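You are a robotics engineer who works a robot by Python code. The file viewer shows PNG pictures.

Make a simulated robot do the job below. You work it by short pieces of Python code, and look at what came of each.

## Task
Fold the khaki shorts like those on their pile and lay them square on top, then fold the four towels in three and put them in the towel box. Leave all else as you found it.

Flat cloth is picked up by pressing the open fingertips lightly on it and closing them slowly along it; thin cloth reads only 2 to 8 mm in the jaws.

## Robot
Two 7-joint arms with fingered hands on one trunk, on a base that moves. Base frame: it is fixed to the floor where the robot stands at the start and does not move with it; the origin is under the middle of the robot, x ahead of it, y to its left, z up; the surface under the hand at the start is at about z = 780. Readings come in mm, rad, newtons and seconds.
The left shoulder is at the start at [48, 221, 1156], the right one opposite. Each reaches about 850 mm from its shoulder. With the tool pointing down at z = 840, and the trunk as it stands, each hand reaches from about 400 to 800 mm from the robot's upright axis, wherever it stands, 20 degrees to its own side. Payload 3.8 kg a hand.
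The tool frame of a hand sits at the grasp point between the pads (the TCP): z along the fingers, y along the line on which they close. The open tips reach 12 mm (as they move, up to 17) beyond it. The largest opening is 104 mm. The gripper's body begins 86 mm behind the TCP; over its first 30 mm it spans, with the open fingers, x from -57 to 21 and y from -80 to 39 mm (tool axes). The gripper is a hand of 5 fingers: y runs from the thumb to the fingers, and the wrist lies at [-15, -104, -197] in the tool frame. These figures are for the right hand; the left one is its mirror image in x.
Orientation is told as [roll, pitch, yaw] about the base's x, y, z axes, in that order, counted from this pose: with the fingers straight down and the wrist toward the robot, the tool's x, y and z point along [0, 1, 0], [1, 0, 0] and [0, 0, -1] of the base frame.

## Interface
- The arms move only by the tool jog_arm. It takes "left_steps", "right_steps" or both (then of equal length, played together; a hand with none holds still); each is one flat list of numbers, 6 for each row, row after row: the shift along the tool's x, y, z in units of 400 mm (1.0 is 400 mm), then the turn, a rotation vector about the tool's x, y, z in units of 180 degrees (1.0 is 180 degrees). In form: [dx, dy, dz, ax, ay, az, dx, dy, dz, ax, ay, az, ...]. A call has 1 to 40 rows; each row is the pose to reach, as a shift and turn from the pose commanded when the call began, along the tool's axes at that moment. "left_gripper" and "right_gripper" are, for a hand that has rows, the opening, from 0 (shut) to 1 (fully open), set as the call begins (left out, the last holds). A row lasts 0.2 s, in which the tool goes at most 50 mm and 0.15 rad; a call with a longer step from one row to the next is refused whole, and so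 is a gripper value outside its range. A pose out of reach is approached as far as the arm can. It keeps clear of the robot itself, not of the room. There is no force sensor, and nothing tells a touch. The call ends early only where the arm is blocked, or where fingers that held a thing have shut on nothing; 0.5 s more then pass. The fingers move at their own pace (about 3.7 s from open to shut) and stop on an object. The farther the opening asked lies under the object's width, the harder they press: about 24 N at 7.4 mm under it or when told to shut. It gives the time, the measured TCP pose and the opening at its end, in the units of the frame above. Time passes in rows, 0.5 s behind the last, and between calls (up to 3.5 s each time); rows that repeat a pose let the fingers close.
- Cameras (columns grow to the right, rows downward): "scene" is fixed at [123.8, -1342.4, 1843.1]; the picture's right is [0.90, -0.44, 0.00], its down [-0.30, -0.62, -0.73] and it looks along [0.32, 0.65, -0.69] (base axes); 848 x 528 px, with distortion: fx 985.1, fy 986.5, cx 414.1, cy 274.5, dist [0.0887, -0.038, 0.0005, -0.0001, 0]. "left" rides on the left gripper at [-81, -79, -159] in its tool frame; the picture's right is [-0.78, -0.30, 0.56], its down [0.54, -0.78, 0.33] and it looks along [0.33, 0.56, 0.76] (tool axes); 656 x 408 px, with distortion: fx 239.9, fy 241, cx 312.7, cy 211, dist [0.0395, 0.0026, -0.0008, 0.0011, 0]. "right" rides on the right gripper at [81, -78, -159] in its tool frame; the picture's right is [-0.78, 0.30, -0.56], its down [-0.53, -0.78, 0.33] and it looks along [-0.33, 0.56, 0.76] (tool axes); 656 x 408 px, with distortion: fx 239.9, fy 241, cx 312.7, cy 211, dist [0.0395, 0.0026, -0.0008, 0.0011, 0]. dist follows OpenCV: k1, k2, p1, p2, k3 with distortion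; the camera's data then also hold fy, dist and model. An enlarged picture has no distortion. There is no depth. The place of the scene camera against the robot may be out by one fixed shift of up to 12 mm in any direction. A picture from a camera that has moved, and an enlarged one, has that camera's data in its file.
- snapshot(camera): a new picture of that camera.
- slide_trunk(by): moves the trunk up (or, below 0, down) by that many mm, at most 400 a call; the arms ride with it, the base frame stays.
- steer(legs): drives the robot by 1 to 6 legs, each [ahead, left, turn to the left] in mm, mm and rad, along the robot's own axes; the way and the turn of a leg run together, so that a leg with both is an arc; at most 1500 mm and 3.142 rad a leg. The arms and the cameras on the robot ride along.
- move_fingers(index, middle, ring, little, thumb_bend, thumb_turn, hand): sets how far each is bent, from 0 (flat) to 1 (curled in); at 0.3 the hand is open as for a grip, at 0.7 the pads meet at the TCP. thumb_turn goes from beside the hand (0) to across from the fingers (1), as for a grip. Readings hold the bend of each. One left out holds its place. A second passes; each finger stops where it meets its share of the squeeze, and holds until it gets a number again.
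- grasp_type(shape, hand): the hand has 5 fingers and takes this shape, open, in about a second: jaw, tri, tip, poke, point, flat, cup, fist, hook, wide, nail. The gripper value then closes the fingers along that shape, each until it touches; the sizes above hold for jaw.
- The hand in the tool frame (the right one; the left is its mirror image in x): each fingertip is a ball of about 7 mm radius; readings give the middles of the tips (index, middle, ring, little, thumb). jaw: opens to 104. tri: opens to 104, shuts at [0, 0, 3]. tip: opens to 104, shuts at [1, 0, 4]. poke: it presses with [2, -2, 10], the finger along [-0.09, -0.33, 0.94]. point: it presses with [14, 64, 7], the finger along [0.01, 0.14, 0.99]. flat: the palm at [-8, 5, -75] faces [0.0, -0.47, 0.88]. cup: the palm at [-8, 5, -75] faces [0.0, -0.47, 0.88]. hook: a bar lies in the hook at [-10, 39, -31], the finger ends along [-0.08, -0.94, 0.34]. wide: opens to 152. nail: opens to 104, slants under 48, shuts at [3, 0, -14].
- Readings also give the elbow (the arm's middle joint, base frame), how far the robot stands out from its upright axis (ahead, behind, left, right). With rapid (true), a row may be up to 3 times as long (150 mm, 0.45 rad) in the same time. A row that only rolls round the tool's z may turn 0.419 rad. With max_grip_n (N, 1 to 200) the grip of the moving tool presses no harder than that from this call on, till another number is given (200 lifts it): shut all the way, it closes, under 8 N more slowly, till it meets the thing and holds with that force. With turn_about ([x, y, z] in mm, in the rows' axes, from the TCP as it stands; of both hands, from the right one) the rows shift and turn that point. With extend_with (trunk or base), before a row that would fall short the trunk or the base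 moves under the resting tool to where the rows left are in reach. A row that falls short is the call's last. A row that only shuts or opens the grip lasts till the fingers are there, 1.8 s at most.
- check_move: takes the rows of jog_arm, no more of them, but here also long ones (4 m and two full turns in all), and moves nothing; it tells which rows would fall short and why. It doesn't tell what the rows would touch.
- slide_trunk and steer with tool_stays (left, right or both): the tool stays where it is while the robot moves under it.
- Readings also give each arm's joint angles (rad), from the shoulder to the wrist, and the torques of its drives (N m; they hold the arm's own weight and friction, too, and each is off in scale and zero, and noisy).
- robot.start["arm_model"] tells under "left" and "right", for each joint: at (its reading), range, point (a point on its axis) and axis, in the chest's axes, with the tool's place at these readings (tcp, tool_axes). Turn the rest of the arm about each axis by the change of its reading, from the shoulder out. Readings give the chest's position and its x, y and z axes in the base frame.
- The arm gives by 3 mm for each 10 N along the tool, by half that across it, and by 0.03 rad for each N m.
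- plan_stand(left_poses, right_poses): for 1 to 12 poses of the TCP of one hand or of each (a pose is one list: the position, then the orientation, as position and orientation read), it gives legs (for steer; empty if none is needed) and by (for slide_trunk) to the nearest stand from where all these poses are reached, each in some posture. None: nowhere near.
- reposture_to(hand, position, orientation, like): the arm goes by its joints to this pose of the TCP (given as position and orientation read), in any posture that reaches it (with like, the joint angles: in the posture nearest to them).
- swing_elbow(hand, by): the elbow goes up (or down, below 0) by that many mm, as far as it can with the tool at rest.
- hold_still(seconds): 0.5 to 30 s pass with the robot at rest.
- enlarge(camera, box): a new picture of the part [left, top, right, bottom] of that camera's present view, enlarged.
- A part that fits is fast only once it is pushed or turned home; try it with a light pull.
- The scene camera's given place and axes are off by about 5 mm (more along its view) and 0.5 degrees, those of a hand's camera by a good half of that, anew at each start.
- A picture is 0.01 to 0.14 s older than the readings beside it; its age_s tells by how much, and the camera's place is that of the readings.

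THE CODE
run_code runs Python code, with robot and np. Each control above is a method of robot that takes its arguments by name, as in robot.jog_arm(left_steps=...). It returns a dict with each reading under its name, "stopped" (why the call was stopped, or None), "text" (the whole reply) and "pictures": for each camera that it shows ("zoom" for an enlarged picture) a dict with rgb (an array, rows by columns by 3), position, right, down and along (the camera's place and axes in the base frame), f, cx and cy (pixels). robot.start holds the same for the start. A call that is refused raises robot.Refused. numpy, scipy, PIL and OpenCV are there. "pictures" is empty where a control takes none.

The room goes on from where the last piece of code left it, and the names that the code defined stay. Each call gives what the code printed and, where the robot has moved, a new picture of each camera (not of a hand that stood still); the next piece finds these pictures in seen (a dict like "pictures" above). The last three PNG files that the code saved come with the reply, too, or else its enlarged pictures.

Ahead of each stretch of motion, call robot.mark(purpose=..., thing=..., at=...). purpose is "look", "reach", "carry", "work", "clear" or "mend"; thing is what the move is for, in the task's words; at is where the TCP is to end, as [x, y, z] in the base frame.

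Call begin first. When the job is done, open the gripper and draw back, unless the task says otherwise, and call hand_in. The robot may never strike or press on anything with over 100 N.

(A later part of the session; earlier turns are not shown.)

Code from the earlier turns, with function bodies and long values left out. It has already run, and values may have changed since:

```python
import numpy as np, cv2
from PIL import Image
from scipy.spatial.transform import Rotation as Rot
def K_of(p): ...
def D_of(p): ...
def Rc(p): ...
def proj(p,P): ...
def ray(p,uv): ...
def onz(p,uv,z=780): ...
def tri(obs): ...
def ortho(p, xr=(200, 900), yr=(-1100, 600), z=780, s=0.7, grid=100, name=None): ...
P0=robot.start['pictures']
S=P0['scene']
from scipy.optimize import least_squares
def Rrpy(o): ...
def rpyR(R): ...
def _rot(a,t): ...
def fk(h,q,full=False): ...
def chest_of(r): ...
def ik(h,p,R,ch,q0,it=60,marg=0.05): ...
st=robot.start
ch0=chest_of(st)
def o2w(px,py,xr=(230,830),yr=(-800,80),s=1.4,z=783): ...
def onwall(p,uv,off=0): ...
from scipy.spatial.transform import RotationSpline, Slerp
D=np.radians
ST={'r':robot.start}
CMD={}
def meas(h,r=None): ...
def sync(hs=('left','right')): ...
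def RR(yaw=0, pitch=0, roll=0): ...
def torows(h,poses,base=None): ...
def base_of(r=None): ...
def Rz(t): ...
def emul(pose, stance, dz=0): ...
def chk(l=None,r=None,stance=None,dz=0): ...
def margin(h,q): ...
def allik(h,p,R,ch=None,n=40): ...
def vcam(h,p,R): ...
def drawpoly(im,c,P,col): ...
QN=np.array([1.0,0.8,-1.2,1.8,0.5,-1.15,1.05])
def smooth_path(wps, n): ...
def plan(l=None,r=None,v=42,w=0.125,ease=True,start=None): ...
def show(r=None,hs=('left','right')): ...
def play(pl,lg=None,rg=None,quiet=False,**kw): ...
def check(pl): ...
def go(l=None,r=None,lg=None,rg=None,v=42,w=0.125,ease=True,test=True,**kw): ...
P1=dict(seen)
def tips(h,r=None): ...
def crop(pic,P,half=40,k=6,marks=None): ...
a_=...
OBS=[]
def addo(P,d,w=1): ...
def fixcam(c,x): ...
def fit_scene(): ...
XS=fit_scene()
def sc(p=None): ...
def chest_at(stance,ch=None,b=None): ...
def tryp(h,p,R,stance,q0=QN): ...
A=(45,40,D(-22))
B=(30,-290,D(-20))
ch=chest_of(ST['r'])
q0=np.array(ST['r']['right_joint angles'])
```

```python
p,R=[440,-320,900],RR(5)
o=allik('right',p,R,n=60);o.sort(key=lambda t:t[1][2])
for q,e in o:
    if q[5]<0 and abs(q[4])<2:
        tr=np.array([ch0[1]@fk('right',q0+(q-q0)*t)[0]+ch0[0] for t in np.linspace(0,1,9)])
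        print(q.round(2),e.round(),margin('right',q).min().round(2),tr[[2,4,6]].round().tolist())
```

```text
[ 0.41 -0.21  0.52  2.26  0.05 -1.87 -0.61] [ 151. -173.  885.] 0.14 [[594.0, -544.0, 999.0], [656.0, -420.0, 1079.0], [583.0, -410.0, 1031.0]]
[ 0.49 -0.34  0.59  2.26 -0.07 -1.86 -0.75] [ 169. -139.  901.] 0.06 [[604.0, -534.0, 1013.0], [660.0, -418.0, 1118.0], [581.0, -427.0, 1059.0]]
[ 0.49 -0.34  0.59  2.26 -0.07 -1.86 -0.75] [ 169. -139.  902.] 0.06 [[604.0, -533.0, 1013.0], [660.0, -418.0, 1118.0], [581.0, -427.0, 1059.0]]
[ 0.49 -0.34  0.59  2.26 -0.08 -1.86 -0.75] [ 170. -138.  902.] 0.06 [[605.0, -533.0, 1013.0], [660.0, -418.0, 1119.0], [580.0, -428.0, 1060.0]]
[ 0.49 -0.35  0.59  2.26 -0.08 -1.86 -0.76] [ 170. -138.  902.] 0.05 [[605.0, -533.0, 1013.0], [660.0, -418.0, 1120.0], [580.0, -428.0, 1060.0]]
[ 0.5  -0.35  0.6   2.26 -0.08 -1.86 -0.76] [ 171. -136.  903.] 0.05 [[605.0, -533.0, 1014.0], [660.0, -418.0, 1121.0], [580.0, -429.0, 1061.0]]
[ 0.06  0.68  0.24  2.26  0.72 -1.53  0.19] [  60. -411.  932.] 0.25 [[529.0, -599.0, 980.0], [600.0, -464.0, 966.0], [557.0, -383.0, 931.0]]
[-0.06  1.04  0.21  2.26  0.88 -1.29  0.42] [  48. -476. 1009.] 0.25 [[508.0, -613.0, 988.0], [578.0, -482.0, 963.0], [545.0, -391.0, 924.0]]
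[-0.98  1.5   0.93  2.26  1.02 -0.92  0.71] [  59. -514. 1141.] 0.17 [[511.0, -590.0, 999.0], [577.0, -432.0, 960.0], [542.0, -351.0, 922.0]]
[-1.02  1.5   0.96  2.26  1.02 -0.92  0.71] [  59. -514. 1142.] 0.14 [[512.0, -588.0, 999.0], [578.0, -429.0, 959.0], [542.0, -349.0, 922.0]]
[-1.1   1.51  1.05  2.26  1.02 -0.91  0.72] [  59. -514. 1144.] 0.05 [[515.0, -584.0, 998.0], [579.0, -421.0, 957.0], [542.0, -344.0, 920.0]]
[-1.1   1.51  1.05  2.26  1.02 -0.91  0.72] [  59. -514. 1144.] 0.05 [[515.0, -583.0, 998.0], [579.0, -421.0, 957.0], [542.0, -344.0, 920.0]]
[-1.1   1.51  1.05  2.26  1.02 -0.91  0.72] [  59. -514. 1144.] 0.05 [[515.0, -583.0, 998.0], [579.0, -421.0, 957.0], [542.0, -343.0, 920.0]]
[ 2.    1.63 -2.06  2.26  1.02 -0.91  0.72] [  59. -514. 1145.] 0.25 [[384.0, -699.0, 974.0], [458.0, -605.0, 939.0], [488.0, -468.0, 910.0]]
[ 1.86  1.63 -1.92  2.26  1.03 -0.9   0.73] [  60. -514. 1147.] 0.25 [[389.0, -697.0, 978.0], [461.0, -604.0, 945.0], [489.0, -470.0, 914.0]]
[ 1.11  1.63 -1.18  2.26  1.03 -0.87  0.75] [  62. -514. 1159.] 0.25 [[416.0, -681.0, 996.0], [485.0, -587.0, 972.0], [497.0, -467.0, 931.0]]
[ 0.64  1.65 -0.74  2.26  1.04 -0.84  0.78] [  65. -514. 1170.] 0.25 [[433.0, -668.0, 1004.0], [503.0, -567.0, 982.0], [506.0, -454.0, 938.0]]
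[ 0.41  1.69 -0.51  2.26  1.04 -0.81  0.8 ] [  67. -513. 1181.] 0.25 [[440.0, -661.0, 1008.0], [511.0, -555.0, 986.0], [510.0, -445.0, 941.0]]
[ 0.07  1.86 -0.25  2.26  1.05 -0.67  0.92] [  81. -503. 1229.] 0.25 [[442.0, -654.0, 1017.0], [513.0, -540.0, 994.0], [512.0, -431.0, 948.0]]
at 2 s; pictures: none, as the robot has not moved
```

```python
def after(r,hs=('left','right')):
    ST['r']=r; sync(hs); 
    if r['stopped']: print('!! stopped',r['stopped'])
    return r
def drive(x,y,th,**kw):
    b=base_of();d=Rz(-b[2])[:2,:2]@(np.array([x,y])-b[:2]);dt=th-b[2]
    # a leg with way and turn together is an arc: find the body-frame way that lands on the goal
    if abs(dt)>1e-6:
        M=np.array([[np.sin(dt),-(1-np.cos(dt))],[1-np.cos(dt),np.sin(dt)]])/dt; d=np.linalg.solve(M,d)
    old={h:CMD[h] for h in CMD}; m0={h:meas(h) for h in CMD}
    r=robot.steer(legs=[[float(d[0]),float(d[1]),float(dt)]],**kw); after(r); print('asked',np.round([x,y,th],3),'got',r['robot x, y, heading'],r['stopped'],'t',r['clock']); return r
robot.mark(purpose='reach',thing='khaki shorts, left hem corner',at=[350,-20,795])
r=robot.reposture_to(hand='right',position=[440,-320,900],orientation=[0,0,D(5)],like=[-0.06,1.04,0.21,2.26,0.88,-1.29,0.42]);after(r,['right']);show()
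r=drive(*A);show()
```

```text
left [ 493.2  -59.5 1006.5] [ 0.2  0.2 -0.1] err [ 0.3 -0.1 -0.3] w 103.7 q [ 1.59  0.27 -1.32  1.79  0.86 -1.72  1.37] elb [ 336.  271. 1130.]
right [ 440.2 -320.1  899.7] [-0.2  0.1  5. ] err [0. 0. 0.] w 103.7 q [-0.06  1.03  0.2   2.26  0.88 -1.3   0.42] elb [  49. -475. 1007.]
t 5.1 base [4.1, 1.6, -0.002] chest [8.6, -0.1, 1160.2] stopped None
asked [45.    40.    -0.384] got [40.1, 35.9, -0.374] None t 6.6
left [ 479.1 -196.3 1006.4] [  0.2   0.2 -21.5] err [0. 0. 0.] w 103.7 q [ 1.59  0.27 -1.32  1.79  0.86 -1.72  1.37] elb [ 453.  169. 1130.]
right [ 334.5 -419.   899.5] [ -0.2   0.1 -16.5] err [0. 0. 0.] w 103.7 q [-0.06  1.03  0.2   2.26  0.87 -1.3   0.42] elb [ -86. -421. 1008.]
t 6.6 base [40.1, 35.9, -0.374] chest [49.5, 36.4, 1160.2] stopped None
at 7 s; pictures: scene, right, left
```

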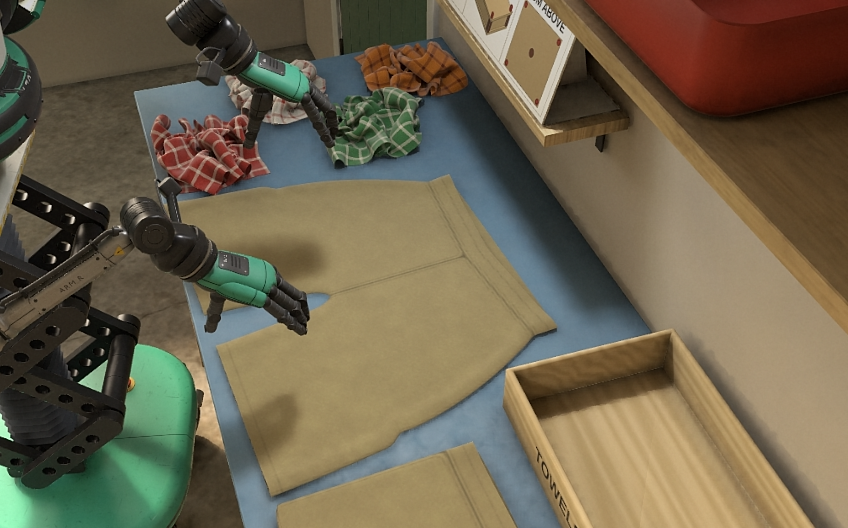

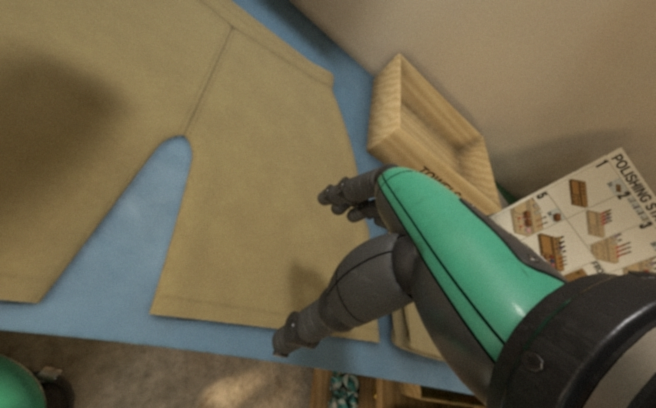

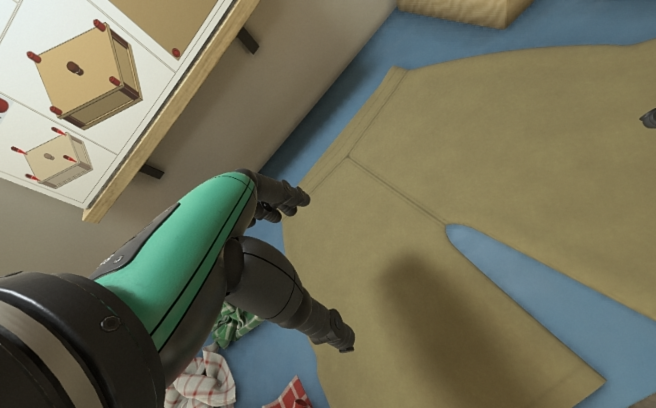

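```python
robot.mark(purpose='reach',thing='khaki shorts, left side seam at waist and hem',at=[733,-150,795])
r=go(l=[([640,-165,910],RR(-24)),([733,-150,830],RR(-25))],r=[([345,-230,880],RR(3)),([352,-14,830],RR(20))],lg=0.5,rg=0.5)
for h in ('left','right'): print(r[h+'_fingertips'],r[h+'_bend'],r[h+'_joint torques'])
```

```text
left [ 733.1 -150.3  830. ] [  0.    0.2 -25.1] err [ 0.1 -0.3  0. ] w 51.5 q [ 1.39  0.23 -1.36  0.85  0.86 -0.94  0.69] elb [ 440.  162. 1070.]
right [352.1 -13.2 830.4] [-0.3  0.1 20.1] err [0.1 0.8 0.4] w 50.3 q [ 0.44  0.36 -1.06  2.3   0.17 -1.52  0.5 ] elb [  69. -293.  890.]
t 9.3 base [40.1, 36.0, -0.374] chest [49.4, 36.4, 1160.2] stopped None
[[-5.7, 33.2, 4.2], [11.0, 32.8, 4.0], [27.0, 33.3, 0.3], [43.7, 35.0, -12.3], [1.0, -34.1, 3.3]] [0.5, 0.5, 0.5, 0.5, 0.5, 1.0] [18.05, 0.61, 5.91, 1.18, -0.43, 0.44, 0.03]
[[5.8, 33.2, 3.6], [-11.6, 32.7, 4.0], [-26.7, 33.6, -0.3], [-42.6, 35.1, -11.5], [0.0, -33.9, 3.7]] [0.5, 0.5, 0.5, 0.5, 0.52, 1.0] [8.03, -2.91, 2.71, 5.37, -0.25, 0.82, -0.11]
at 9 s; pictures: scene, right, left
```

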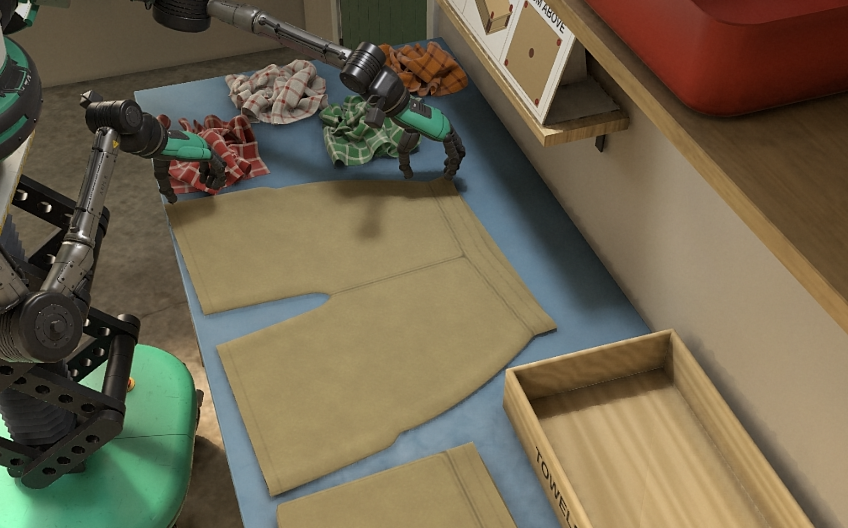

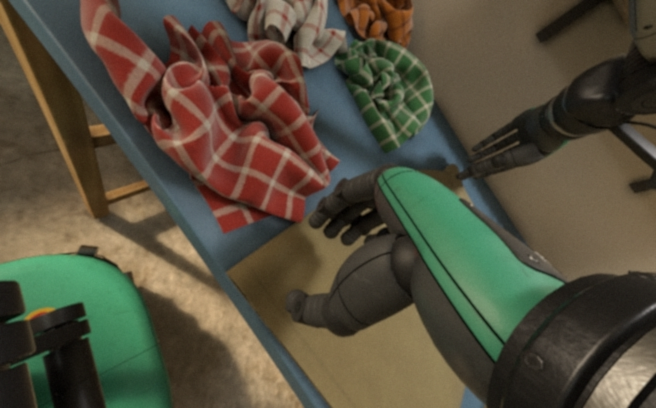

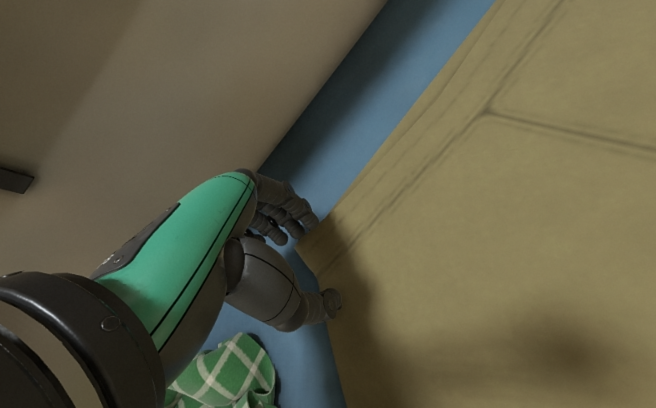

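```python
def foot(h,pic=None,z=785,half=110,s=2.8,c=None,T=None):
    pic=pic or seen[h]; T=tips(h) if T is None else T; c=T.mean(0) if c is None else c
    xr=(round(c[0]-half),round(c[0]+half));yr=(round(c[1]-half),round(c[1]+half))
    im=ortho(pic,xr,yr,z,s,grid=25)
    for X in T: cv2.circle(im,(int((yr[1]-X[1])*s),int((xr[1]-X[0])*s)),int(7*s),(255,0,0),1,cv2.LINE_AA)
    return im
def save(ims,name='a.png',ax=1):
    H=max(i.shape[1-ax] for i in ims)
    ims=[np.pad(i,((0,H-i.shape[0]),(0,0),(0,0)) if ax==1 else ((0,0),(0,H-i.shape[1]),(0,0))) for i in ims]
    Image.fromarray(np.concatenate(ims,ax)).save(name)
save([foot('left'),foot('right')])
```

```text
at 9 s; pictures: a.png
```

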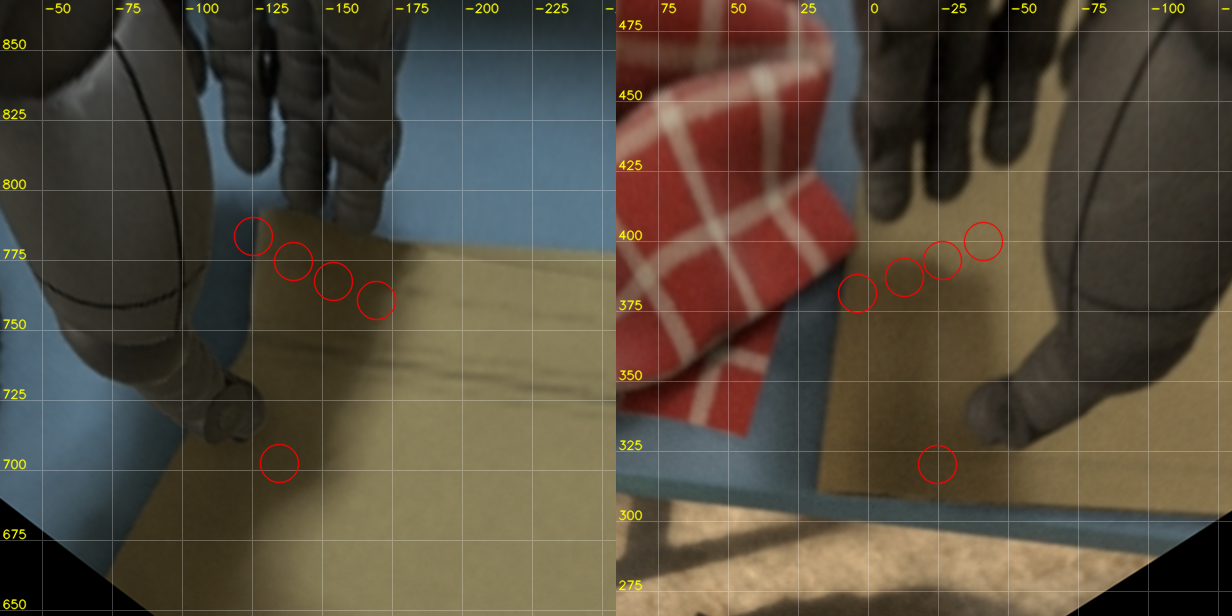

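```python
def force(h,r1,r0):
    ch=chest_of(r1);p,R,pts,axs=fk(h,r1[h+'_joint angles'],True);J=np.cross(axs,p-pts)/1000
    dt=np.array(r1[h+'_joint torques'])-np.array(r0[h+'_joint torques']);wt=np.array([1,1,1,1,3,3,3.])
    F=np.linalg.lstsq(J*wt[:,None],dt*wt,rcond=None)[0];return -(ch[1]@F)
def fing(h,r=None):
    r=r or ST['r'];print(' ',h,'w',r[h+'_grip_width'],'bend',r[h+'_bend'],'tips',np.round(r[h+'_fingertips']).astype(int).tolist())
r0=ST['r']
r=go(l=[([733,-149,803],RR(-25)),([733,-149,791],RR(-25))],r=[([352,-18,803],RR(20)),([352,-18,791],RR(20))],v=[20,6],ease=False)
for h in ('left','right'): print(force(h,r,r0).round(1),r[h+'_joint torques']);fing(h)
```

```text
left [ 733.  -149.5  797.3] [ -0.   -0.5 -25.1] err [ 0.  -0.5  6.3] w 51.9 q [ 1.34  0.19 -1.36  0.77  0.82 -0.86  0.68] elb [ 433.  153. 1057.]
right [351.5 -18.2 795.2] [-0.3 -0.2 20. ] err [-0.5 -0.2  4.2] w 51.5 q [ 0.39  0.41 -1.07  2.25  0.14 -1.4   0.49] elb [  50. -301.  890.]
t 10.6 base [40.1, 36.0, -0.374] chest [47.5, 36.8, 1160.2] stopped None
[1.9 0.5 8.3] [12.07, -0.08, 3.45, 0.76, 0.23, -0.34, -0.01]
  left w 51.9 bend [0.5, 0.51, 0.5, 0.5, 0.5, 1.0] tips [[-6, 33, 4], [11, 33, 3], [27, 33, 0], [44, 35, -12], [1, -34, 3]]
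[ 1.5 -0.3  7.6] [5.21, -0.65, 0.7, 2.81, 0.26, -0.03, -0.1]
  right w 51.5 bend [0.5, 0.5, 0.5, 0.5, 0.5, 1.0] tips [[6, 33, 4], [-12, 33, 4], [-27, 34, 0], [-43, 35, -12], [0, -34, 4]]
at 11 s; pictures: scene, right, left
```

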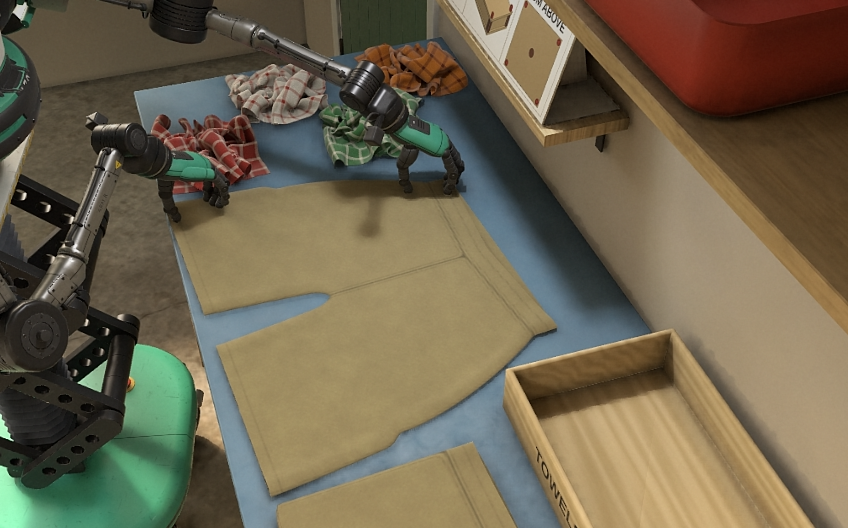

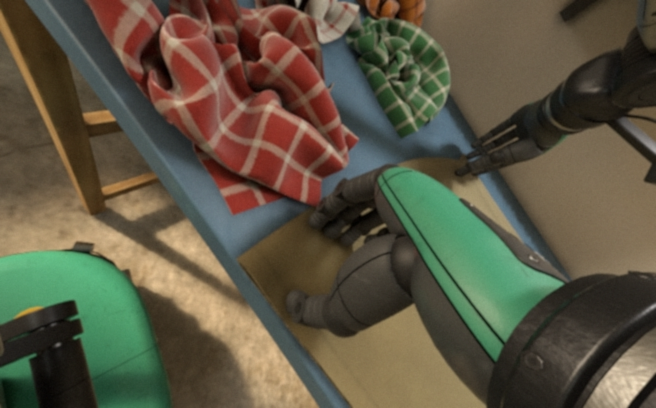

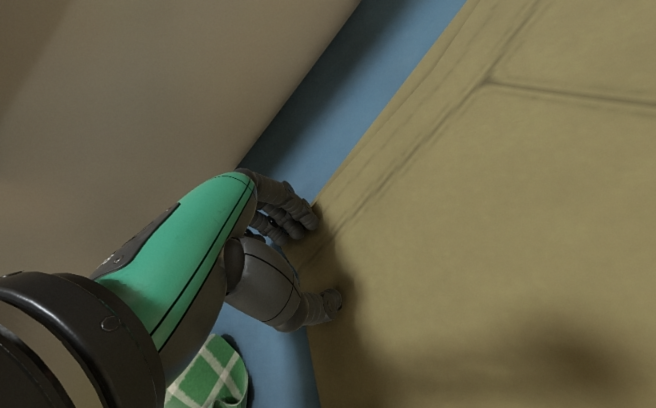

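```python
def hold(l=None,r=None,n=10,**kw):
    pl={}
    for h,ps in (('left',l),('right',r)):
        if ps is None: continue
        if ps is True: ps=CMD[h]
        p0,Ra=CMD[h];p1=np.array(ps[0],float);sl=Slerp([0,1],Rot.from_matrix(np.array([Ra,ps[1]])))
        pl[h]=[(p0+(p1-p0)*min(1,(i+1)/max(1,n//2)),sl(min(1,(i+1)/max(1,n//2))).as_matrix()) for i in range(n)]
    return play(pl,**kw)
robot.mark(purpose='work',thing='khaki shorts, pinch the left side seam',at=[733,-149,793])
r=hold(l=([733,-149,793],RR(-25)),r=([352,-18,792],RR(20)),n=10,lg=0,rg=0)
for h in ('left','right'): print(force(h,r,r0).round(1));fing(h)
```

```text
left [ 730.8 -149.8  797. ] [ -0.1   0.1 -25.1] err [-2.2 -0.8  4. ] w 0.0 q [ 1.34  0.19 -1.36  0.77  0.83 -0.87  0.67] elb [ 433.  152. 1057.]
right [351.1 -17.9 796.4] [-0.3 -0.3 20.1] err [-0.9  0.1  4.4] w 0.0 q [ 0.39  0.41 -1.07  2.25  0.14 -1.4   0.49] elb [  50. -301.  890.]
t 15.4 base [40.1, 35.9, -0.374] chest [47.4, 36.6, 1160.1] stopped None
[-4.5  1.4  6.9]
  left w 0.0 bend [0.72, 0.73, 0.72, 0.72, 0.62, 1.0] tips [[-6, -2, 2], [8, -3, 3], [27, 1, 1], [43, 2, -12], [-1, -15, 2]]
[ 2.  -0.8  7.7]
  right w 0.0 bend [0.7, 0.7, 0.72, 0.72, 0.69, 1.0] tips [[6, 2, 4], [-11, 4, 5], [-28, 1, 1], [-43, 2, -12], [-1, -12, 3]]
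at 15 s; pictures: scene, right, left
```

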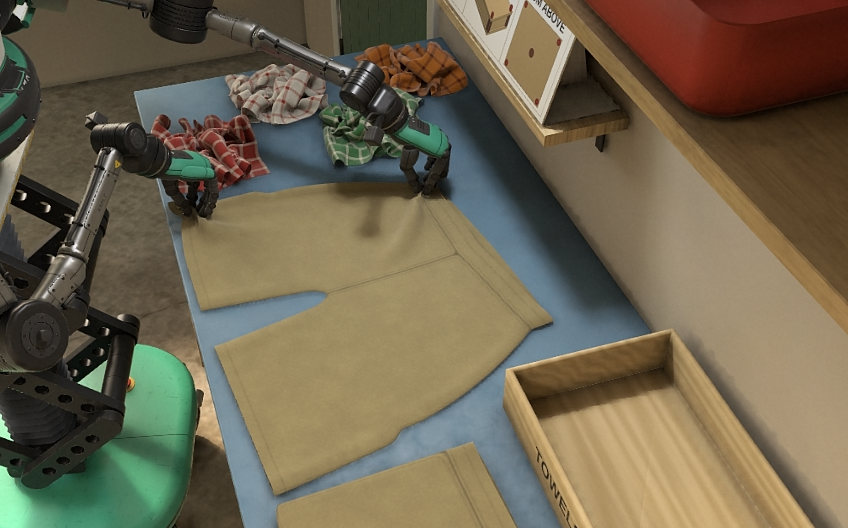

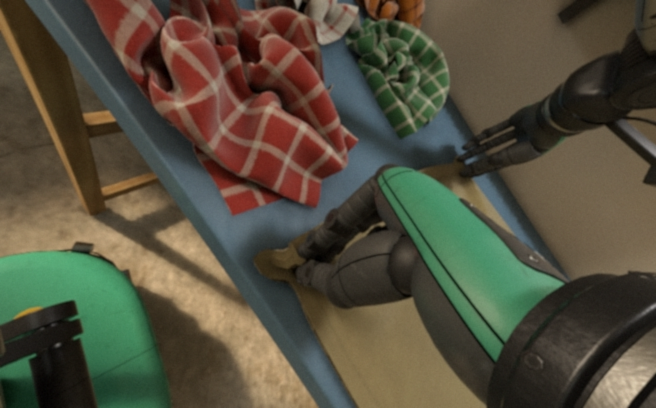

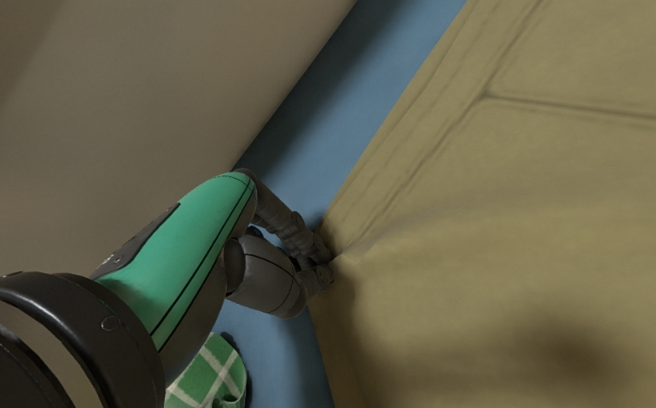

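```python
def zoom(cam,box,name=None,g=0.8):
    z=robot.enlarge(camera=cam,box=[int(b) for b in box])['pictures']['zoom']
    z['g']=(255*(z['rgb']/255.)**g).astype(np.uint8)
    if name: Image.fromarray(z['g']).save(name)
    return z
def zoomat(cam,P,half=50,name=None,asp=1.6,g=0.8):
    pic=seen[cam] if cam!='scene' else sc(); u=proj(pic,P)[0];H,W=pic['rgb'].shape[:2]
    x0=np.clip(u[0]-half*asp,0,W-2*half*asp);y0=np.clip(u[1]-half,0,H-2*half)
    return zoom(cam,[x0,y0,x0+2*half*asp,y0+2*half],name,g)
ortho(sc(),name='a.png',xr=(230,830),yr=(-800,80),s=1.4,grid=50,z=784)
save([zoomat('right',meas('right')[0],45)['g'],zoomat('left',meas('left')[0],45)['g']],'b.png')
save([zoomat('scene',meas('right')[0],35)['g'],zoomat('scene',meas('left')[0],35)['g']],'c.png')
```

```text
at 15 s; pictures: a.png, b.png, c.png
```

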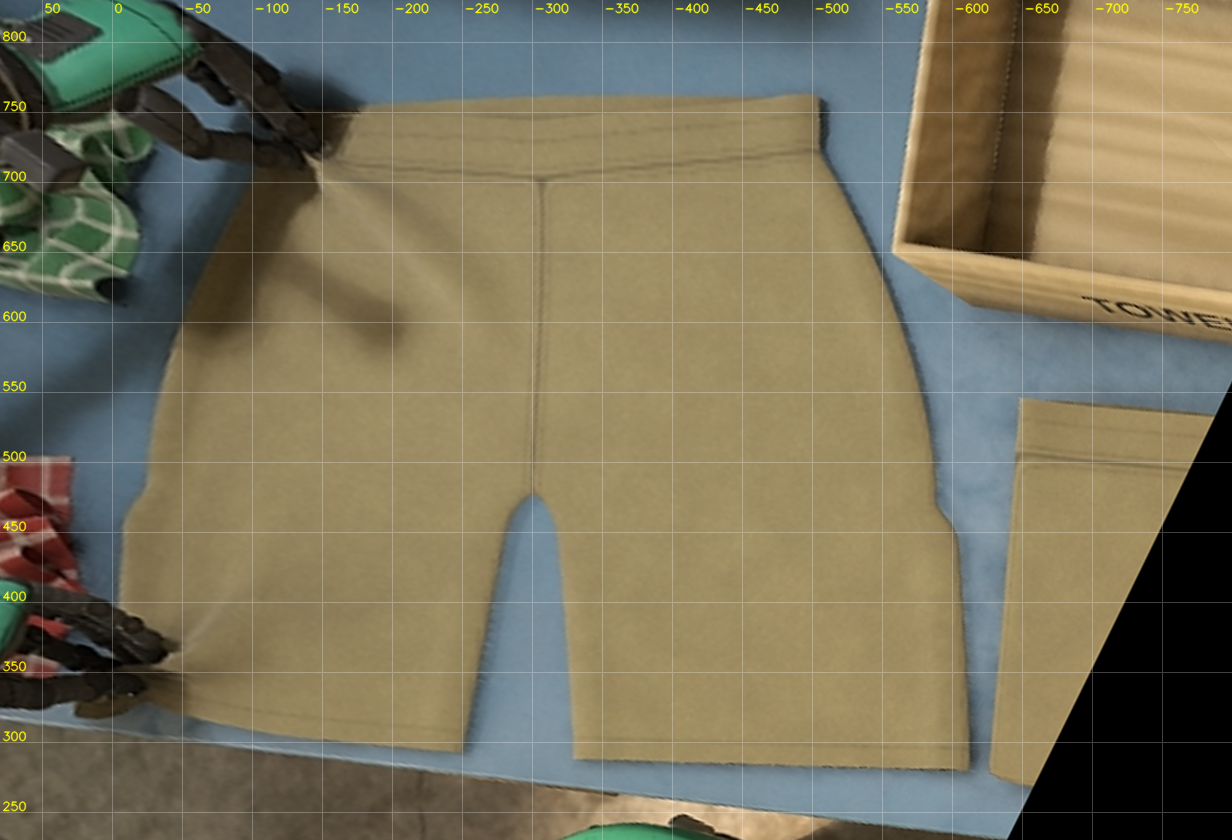

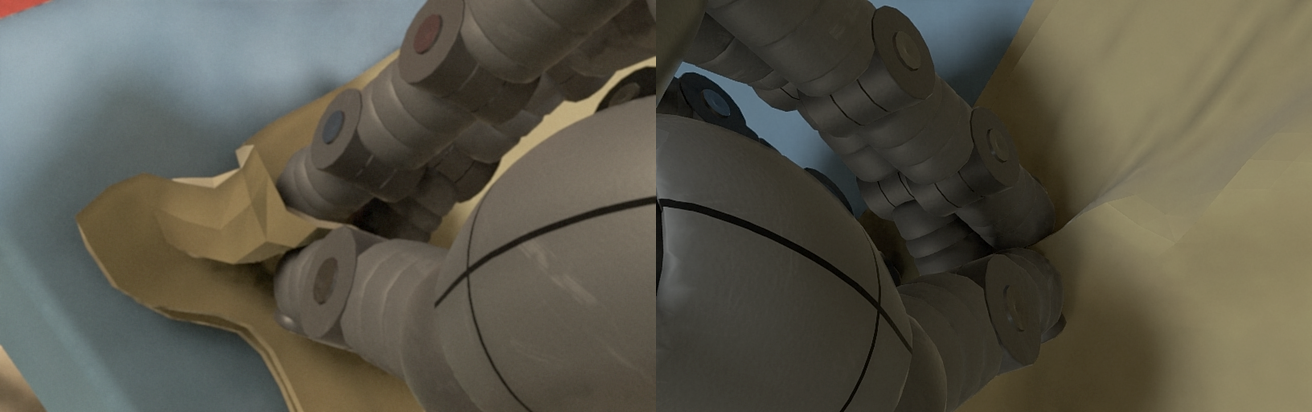

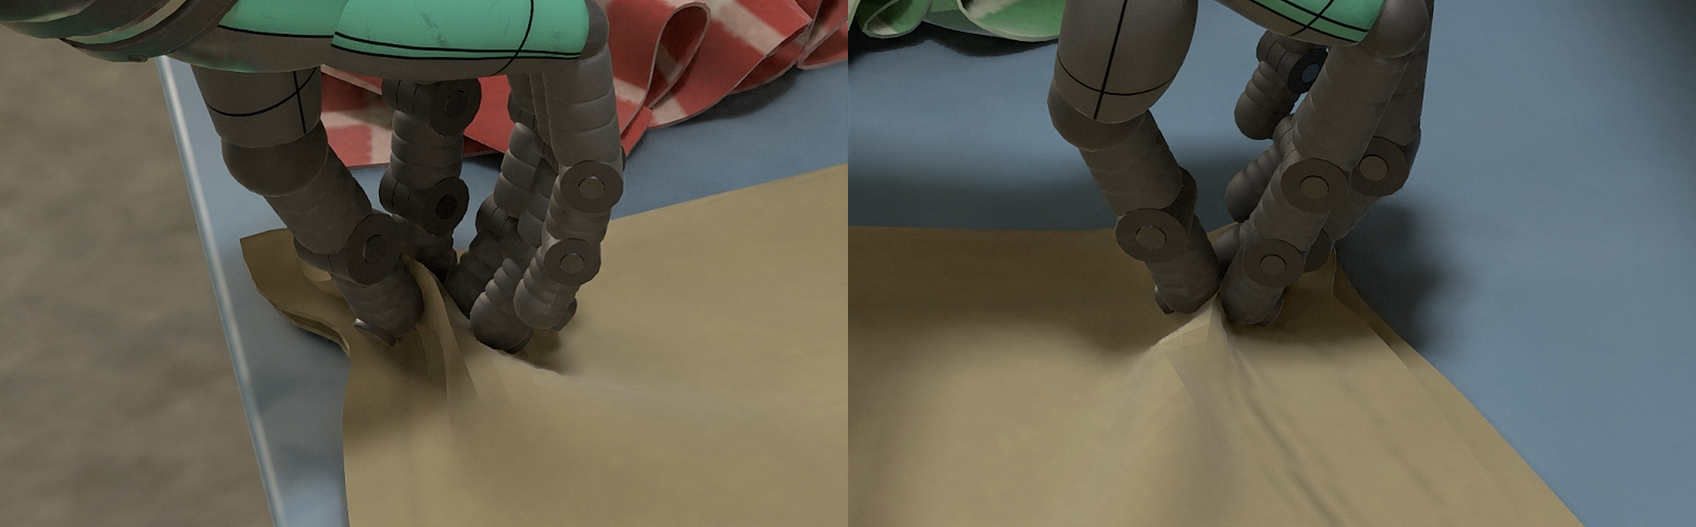

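```python
robot.mark(purpose='work',thing='khaki shorts, fold left leg over right',at=[716,-474,805])
r=go(l=[([730,-160,850],RR(-25))],r=[([354,-42,885],RR(17))],v=22)
for h in ('left','right'): fing(h)
```

```text
left [ 729.6 -159.9  850.7] [  0.    0.2 -25.1] err [-0.4  0.1  0.7] w 0.0 q [ 1.42  0.22 -1.36  0.86  0.87 -0.97  0.7 ] elb [ 442.  157. 1081.]
right [353.7 -42.2 885.5] [ 0.  -0.2 17.2] err [-0.3 -0.2  0.5] w 0.0 q [ 0.49  0.35 -0.94  2.41  0.27 -1.69  0.5 ] elb [  85. -298.  897.]
t 17.1 base [40.1, 35.9, -0.374] chest [49.3, 36.3, 1160.3] stopped None
  left w 0.0 bend [0.71, 0.73, 0.72, 0.72, 0.63, 1.0] tips [[-6, -2, 3], [8, -3, 3], [27, 1, 1], [43, 2, -12], [-2, -15, 3]]
  right w 0.0 bend [0.7, 0.7, 0.72, 0.72, 0.69, 1.0] tips [[6, 2, 4], [-11, 4, 5], [-28, -1, 1], [-43, 2, -12], [-1, -12, 3]]
at 17 s; pictures: scene, right, left
```

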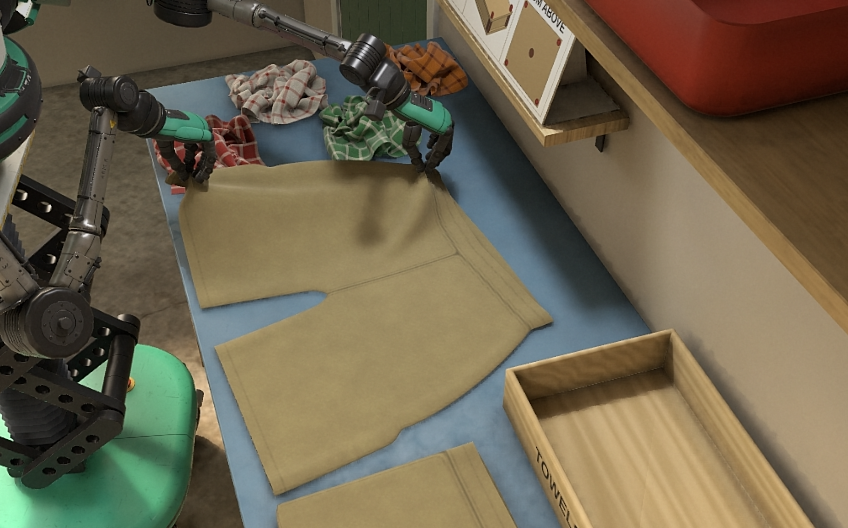

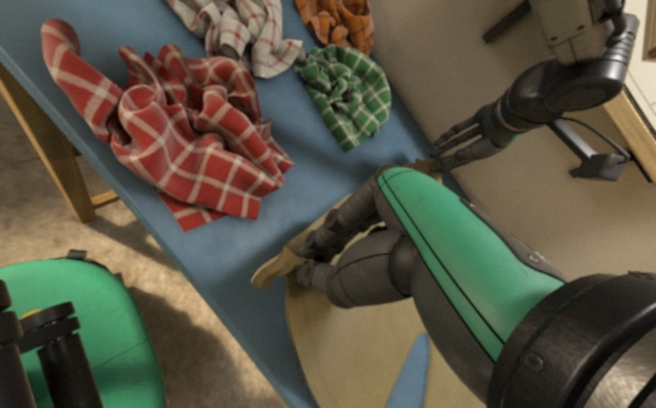

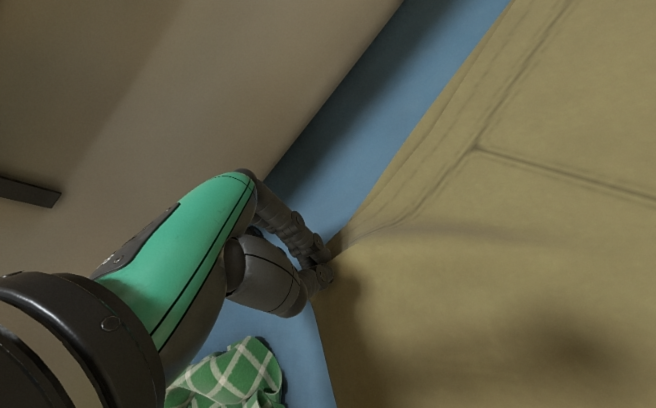

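```python
r=go(l=[([726,-176,882],RR(-26)),([722,-198,900],RR(-27))],r=[([358,-95,965],RR(10,0,8)),([362,-172,1015],RR(5,0,16))],v=28)
b=base_of()
r=drive(b[0]+6,b[1]-240,b[2]);show()
```

```text
left [ 721.9 -198.2  900. ] [  0.   0. -27.] err [-0.1 -0.2  0. ] w 0.0 q [ 1.51  0.11 -1.33  0.77  0.91 -1.03  0.64] elb [ 437.  126. 1104.]
right [ 361.5 -172.1 1015.3] [15.9 -0.3  5.2] err [-0.5 -0.1  0.3] w 0.0 q [ 0.69  0.66 -0.34  2.44  1.07 -1.71  0.7 ] elb [  81. -399.  970.]
t 19.7 base [40.1, 36.0, -0.374] chest [49.6, 36.3, 1159.9] stopped None
asked [  46.1   -204.      -0.374] got [48.9, -207.2, -0.37] None t 21.4
left [ 725.5 -445.6  899.1] [  0.3   0.2 -26.9] err [0. 0. 0.] w 0.0 q [ 1.51  0.11 -1.33  0.77  0.91 -1.03  0.64] elb [ 440. -119. 1104.]
right [ 364.6 -420.6 1014.2] [16.5 -0.1  5.3] err [0. 0. 0.] w 0.0 q [ 0.69  0.66 -0.34  2.44  1.08 -1.71  0.7 ] elb [  85. -643.  969.]
t 21.4 base [48.9, -207.2, -0.37] chest [52.7, -213.9, 1160.0] stopped None
at 21 s; pictures: scene, right, left
```

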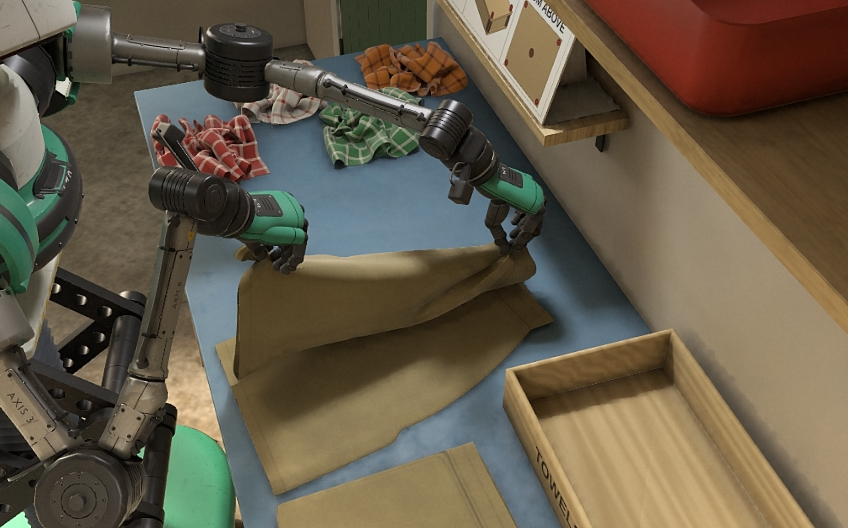

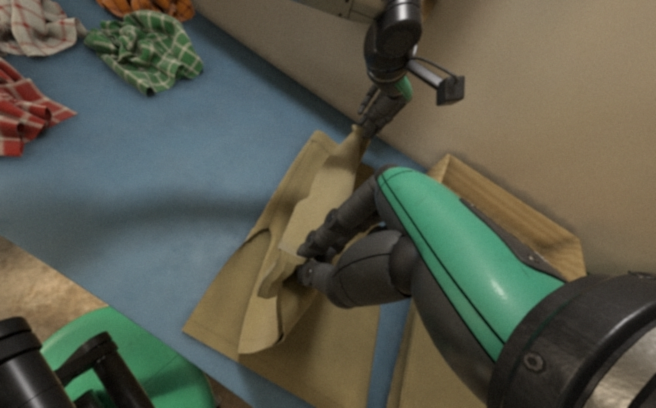

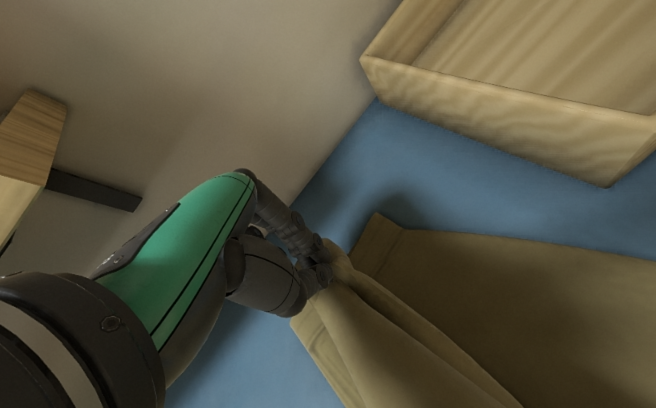

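```python
za=zoom('scene',[190,220,430,420],'a.png')
zb=zoom('right',[150,110,400,390],'b.png')
ortho(seen['right'],name='c.png',xr=(230,830),yr=(-700,-100),s=1.4,grid=50,z=786)
```

```text
at 23 s; pictures: a.png, b.png, c.png
```

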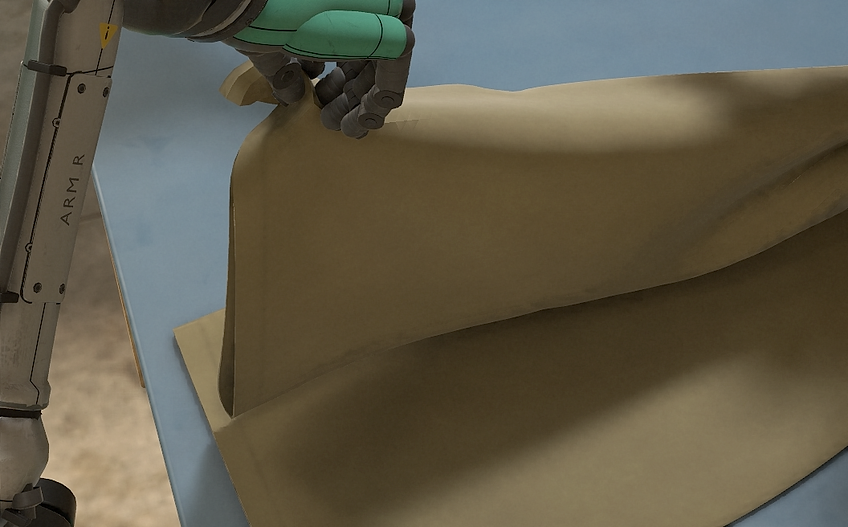

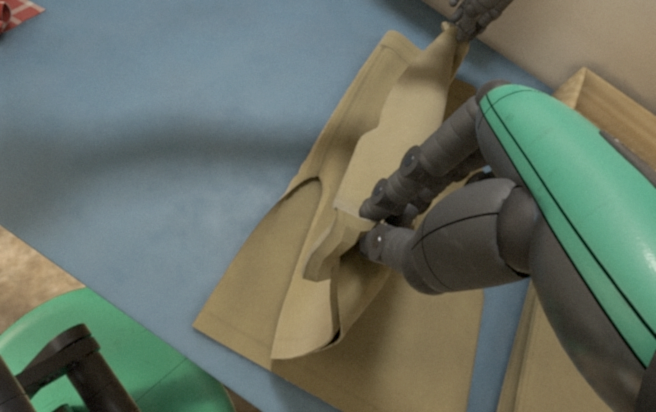

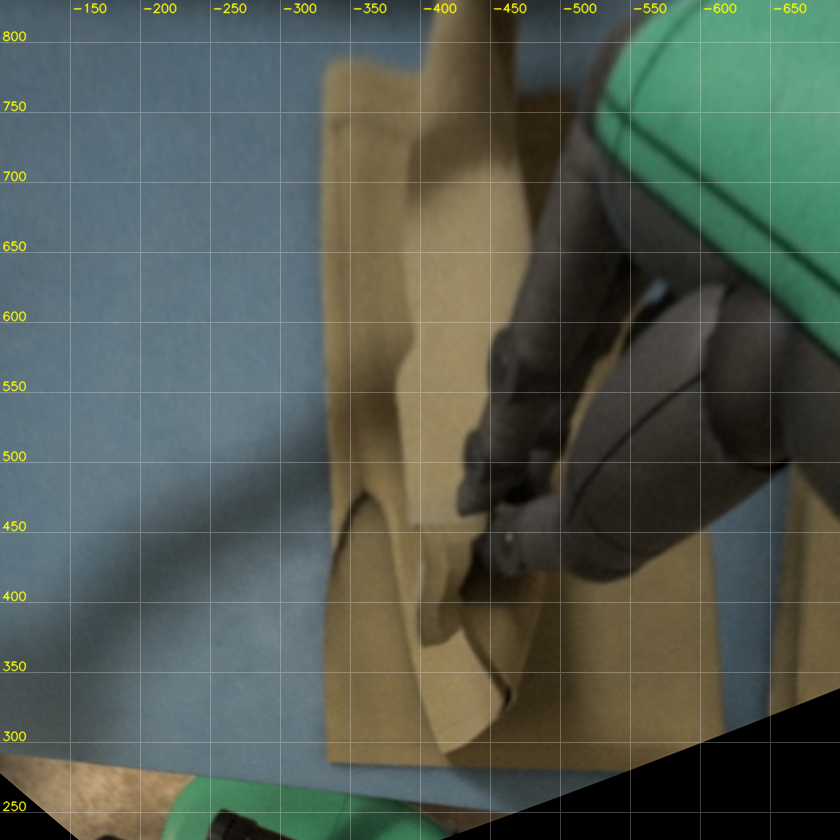

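```python
robot.mark(purpose='mend',thing='khaki shorts, fold back onto the centre seam',at=[710,-315,938])
r=go(l=[([714,-380,930],RR(-26,-8)),([708,-312,940],RR(-24,-10))],r=[([362,-370,1022],RR(5,0,16)),([360,-322,1018],RR(5,0,16))],v=24)
ortho(seen['right'],name='c.png',xr=(230,830),yr=(-700,-100),s=1.4,grid=50,z=786)
```

```text
left [ 708.1 -307.6  940.6] [ -0.2 -10.3 -23.9] err [0.1 4.4 0.6] w 0.0 q [ 1.43  0.73 -1.32  1.6   0.74 -1.09  0.94] elb [ 447.   60. 1098.]
right [ 360.  -317.5 1018.4] [15.9  0.   5.3] err [-0.   4.5  0.4] w 0.0 q [ 0.92  0.48 -0.71  2.48  0.89 -1.78  1.  ] elb [ 156. -614.  982.]
t 24.6 base [48.9, -207.0, -0.37] chest [53.0, -208.7, 1160.7] stopped None
at 25 s; pictures: scene, right, left, c.png
```

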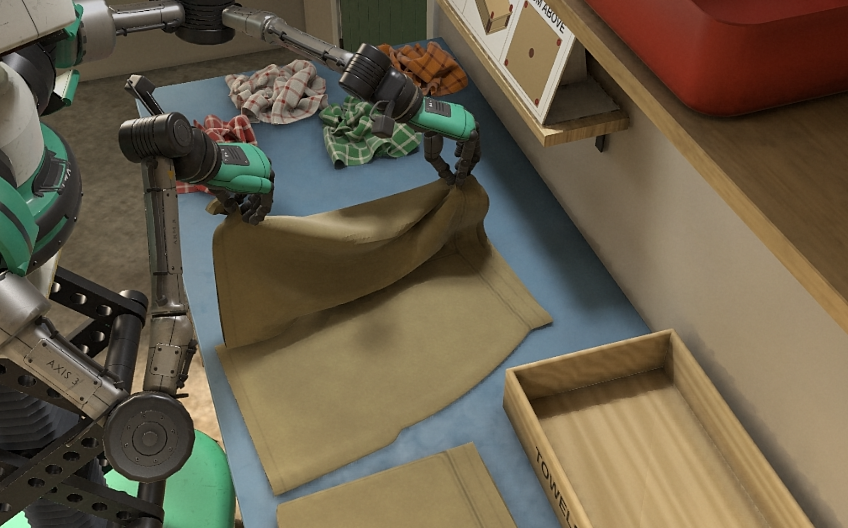

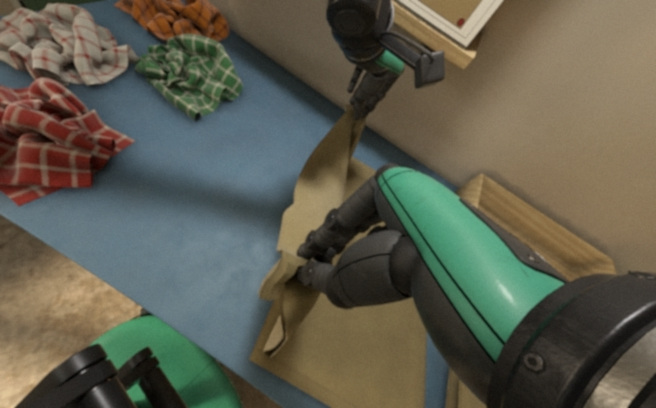

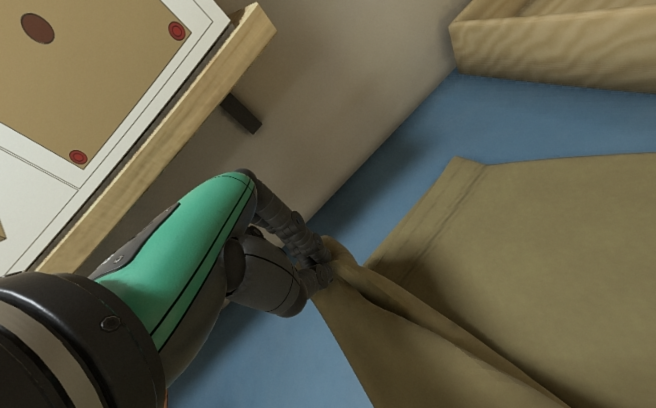

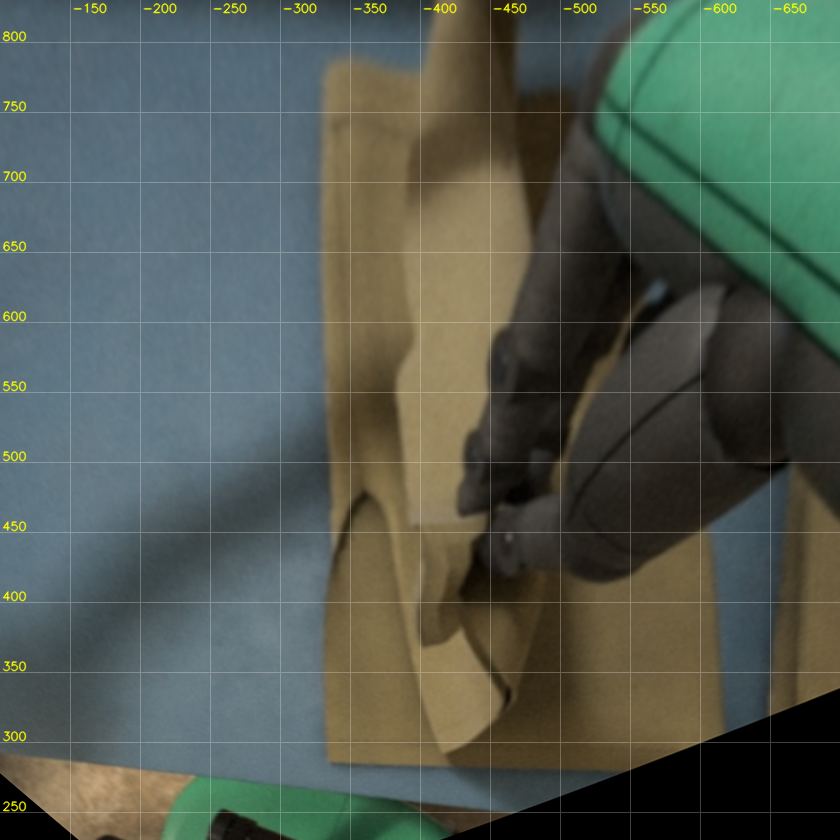

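```python
sync()
def drive(x,y,th,**kw):
    b=base_of();d=Rz(-b[2])[:2,:2]@(np.array([x,y])-b[:2]);dt=th-b[2]
    if abs(dt)>1e-6:
        M=np.array([[np.sin(dt),-(1-np.cos(dt))],[1-np.cos(dt),np.sin(dt)]])/dt; d=np.linalg.solve(M,d)
    r=robot.steer(legs=[[float(d[0]),float(d[1]),float(dt)]],**kw); ST['r']=r; b2=base_of(); Q=Rz(b2[2]-b[2])
    stay=kw.get('tool_stays')
    for h in CMD:
        if stay in (h,'both'): sync([h])
        else: CMD[h]=(Q@(CMD[h][0]-[b[0],b[1],0])+[b2[0],b2[1],0],Q@CMD[h][1])
    print('asked',np.round([x,y,th],3),'got',r['robot x, y, heading'],r['stopped'],'t',r['clock']); return r
def snap(cam):
    p=robot.snapshot(camera=cam)['pictures'][cam]; return sc(p) if cam=='scene' else p
za=zoom('scene',[190,160,560,400],'a.png')
zb=zoom('right',[180,110,430,390],'b.png')
ortho(seen['right'],name='c.png',xr=(230,830),yr=(-700,-100),s=1.4,grid=50,z=786)
```

```text
at 26 s; pictures: a.png, b.png, c.png
```

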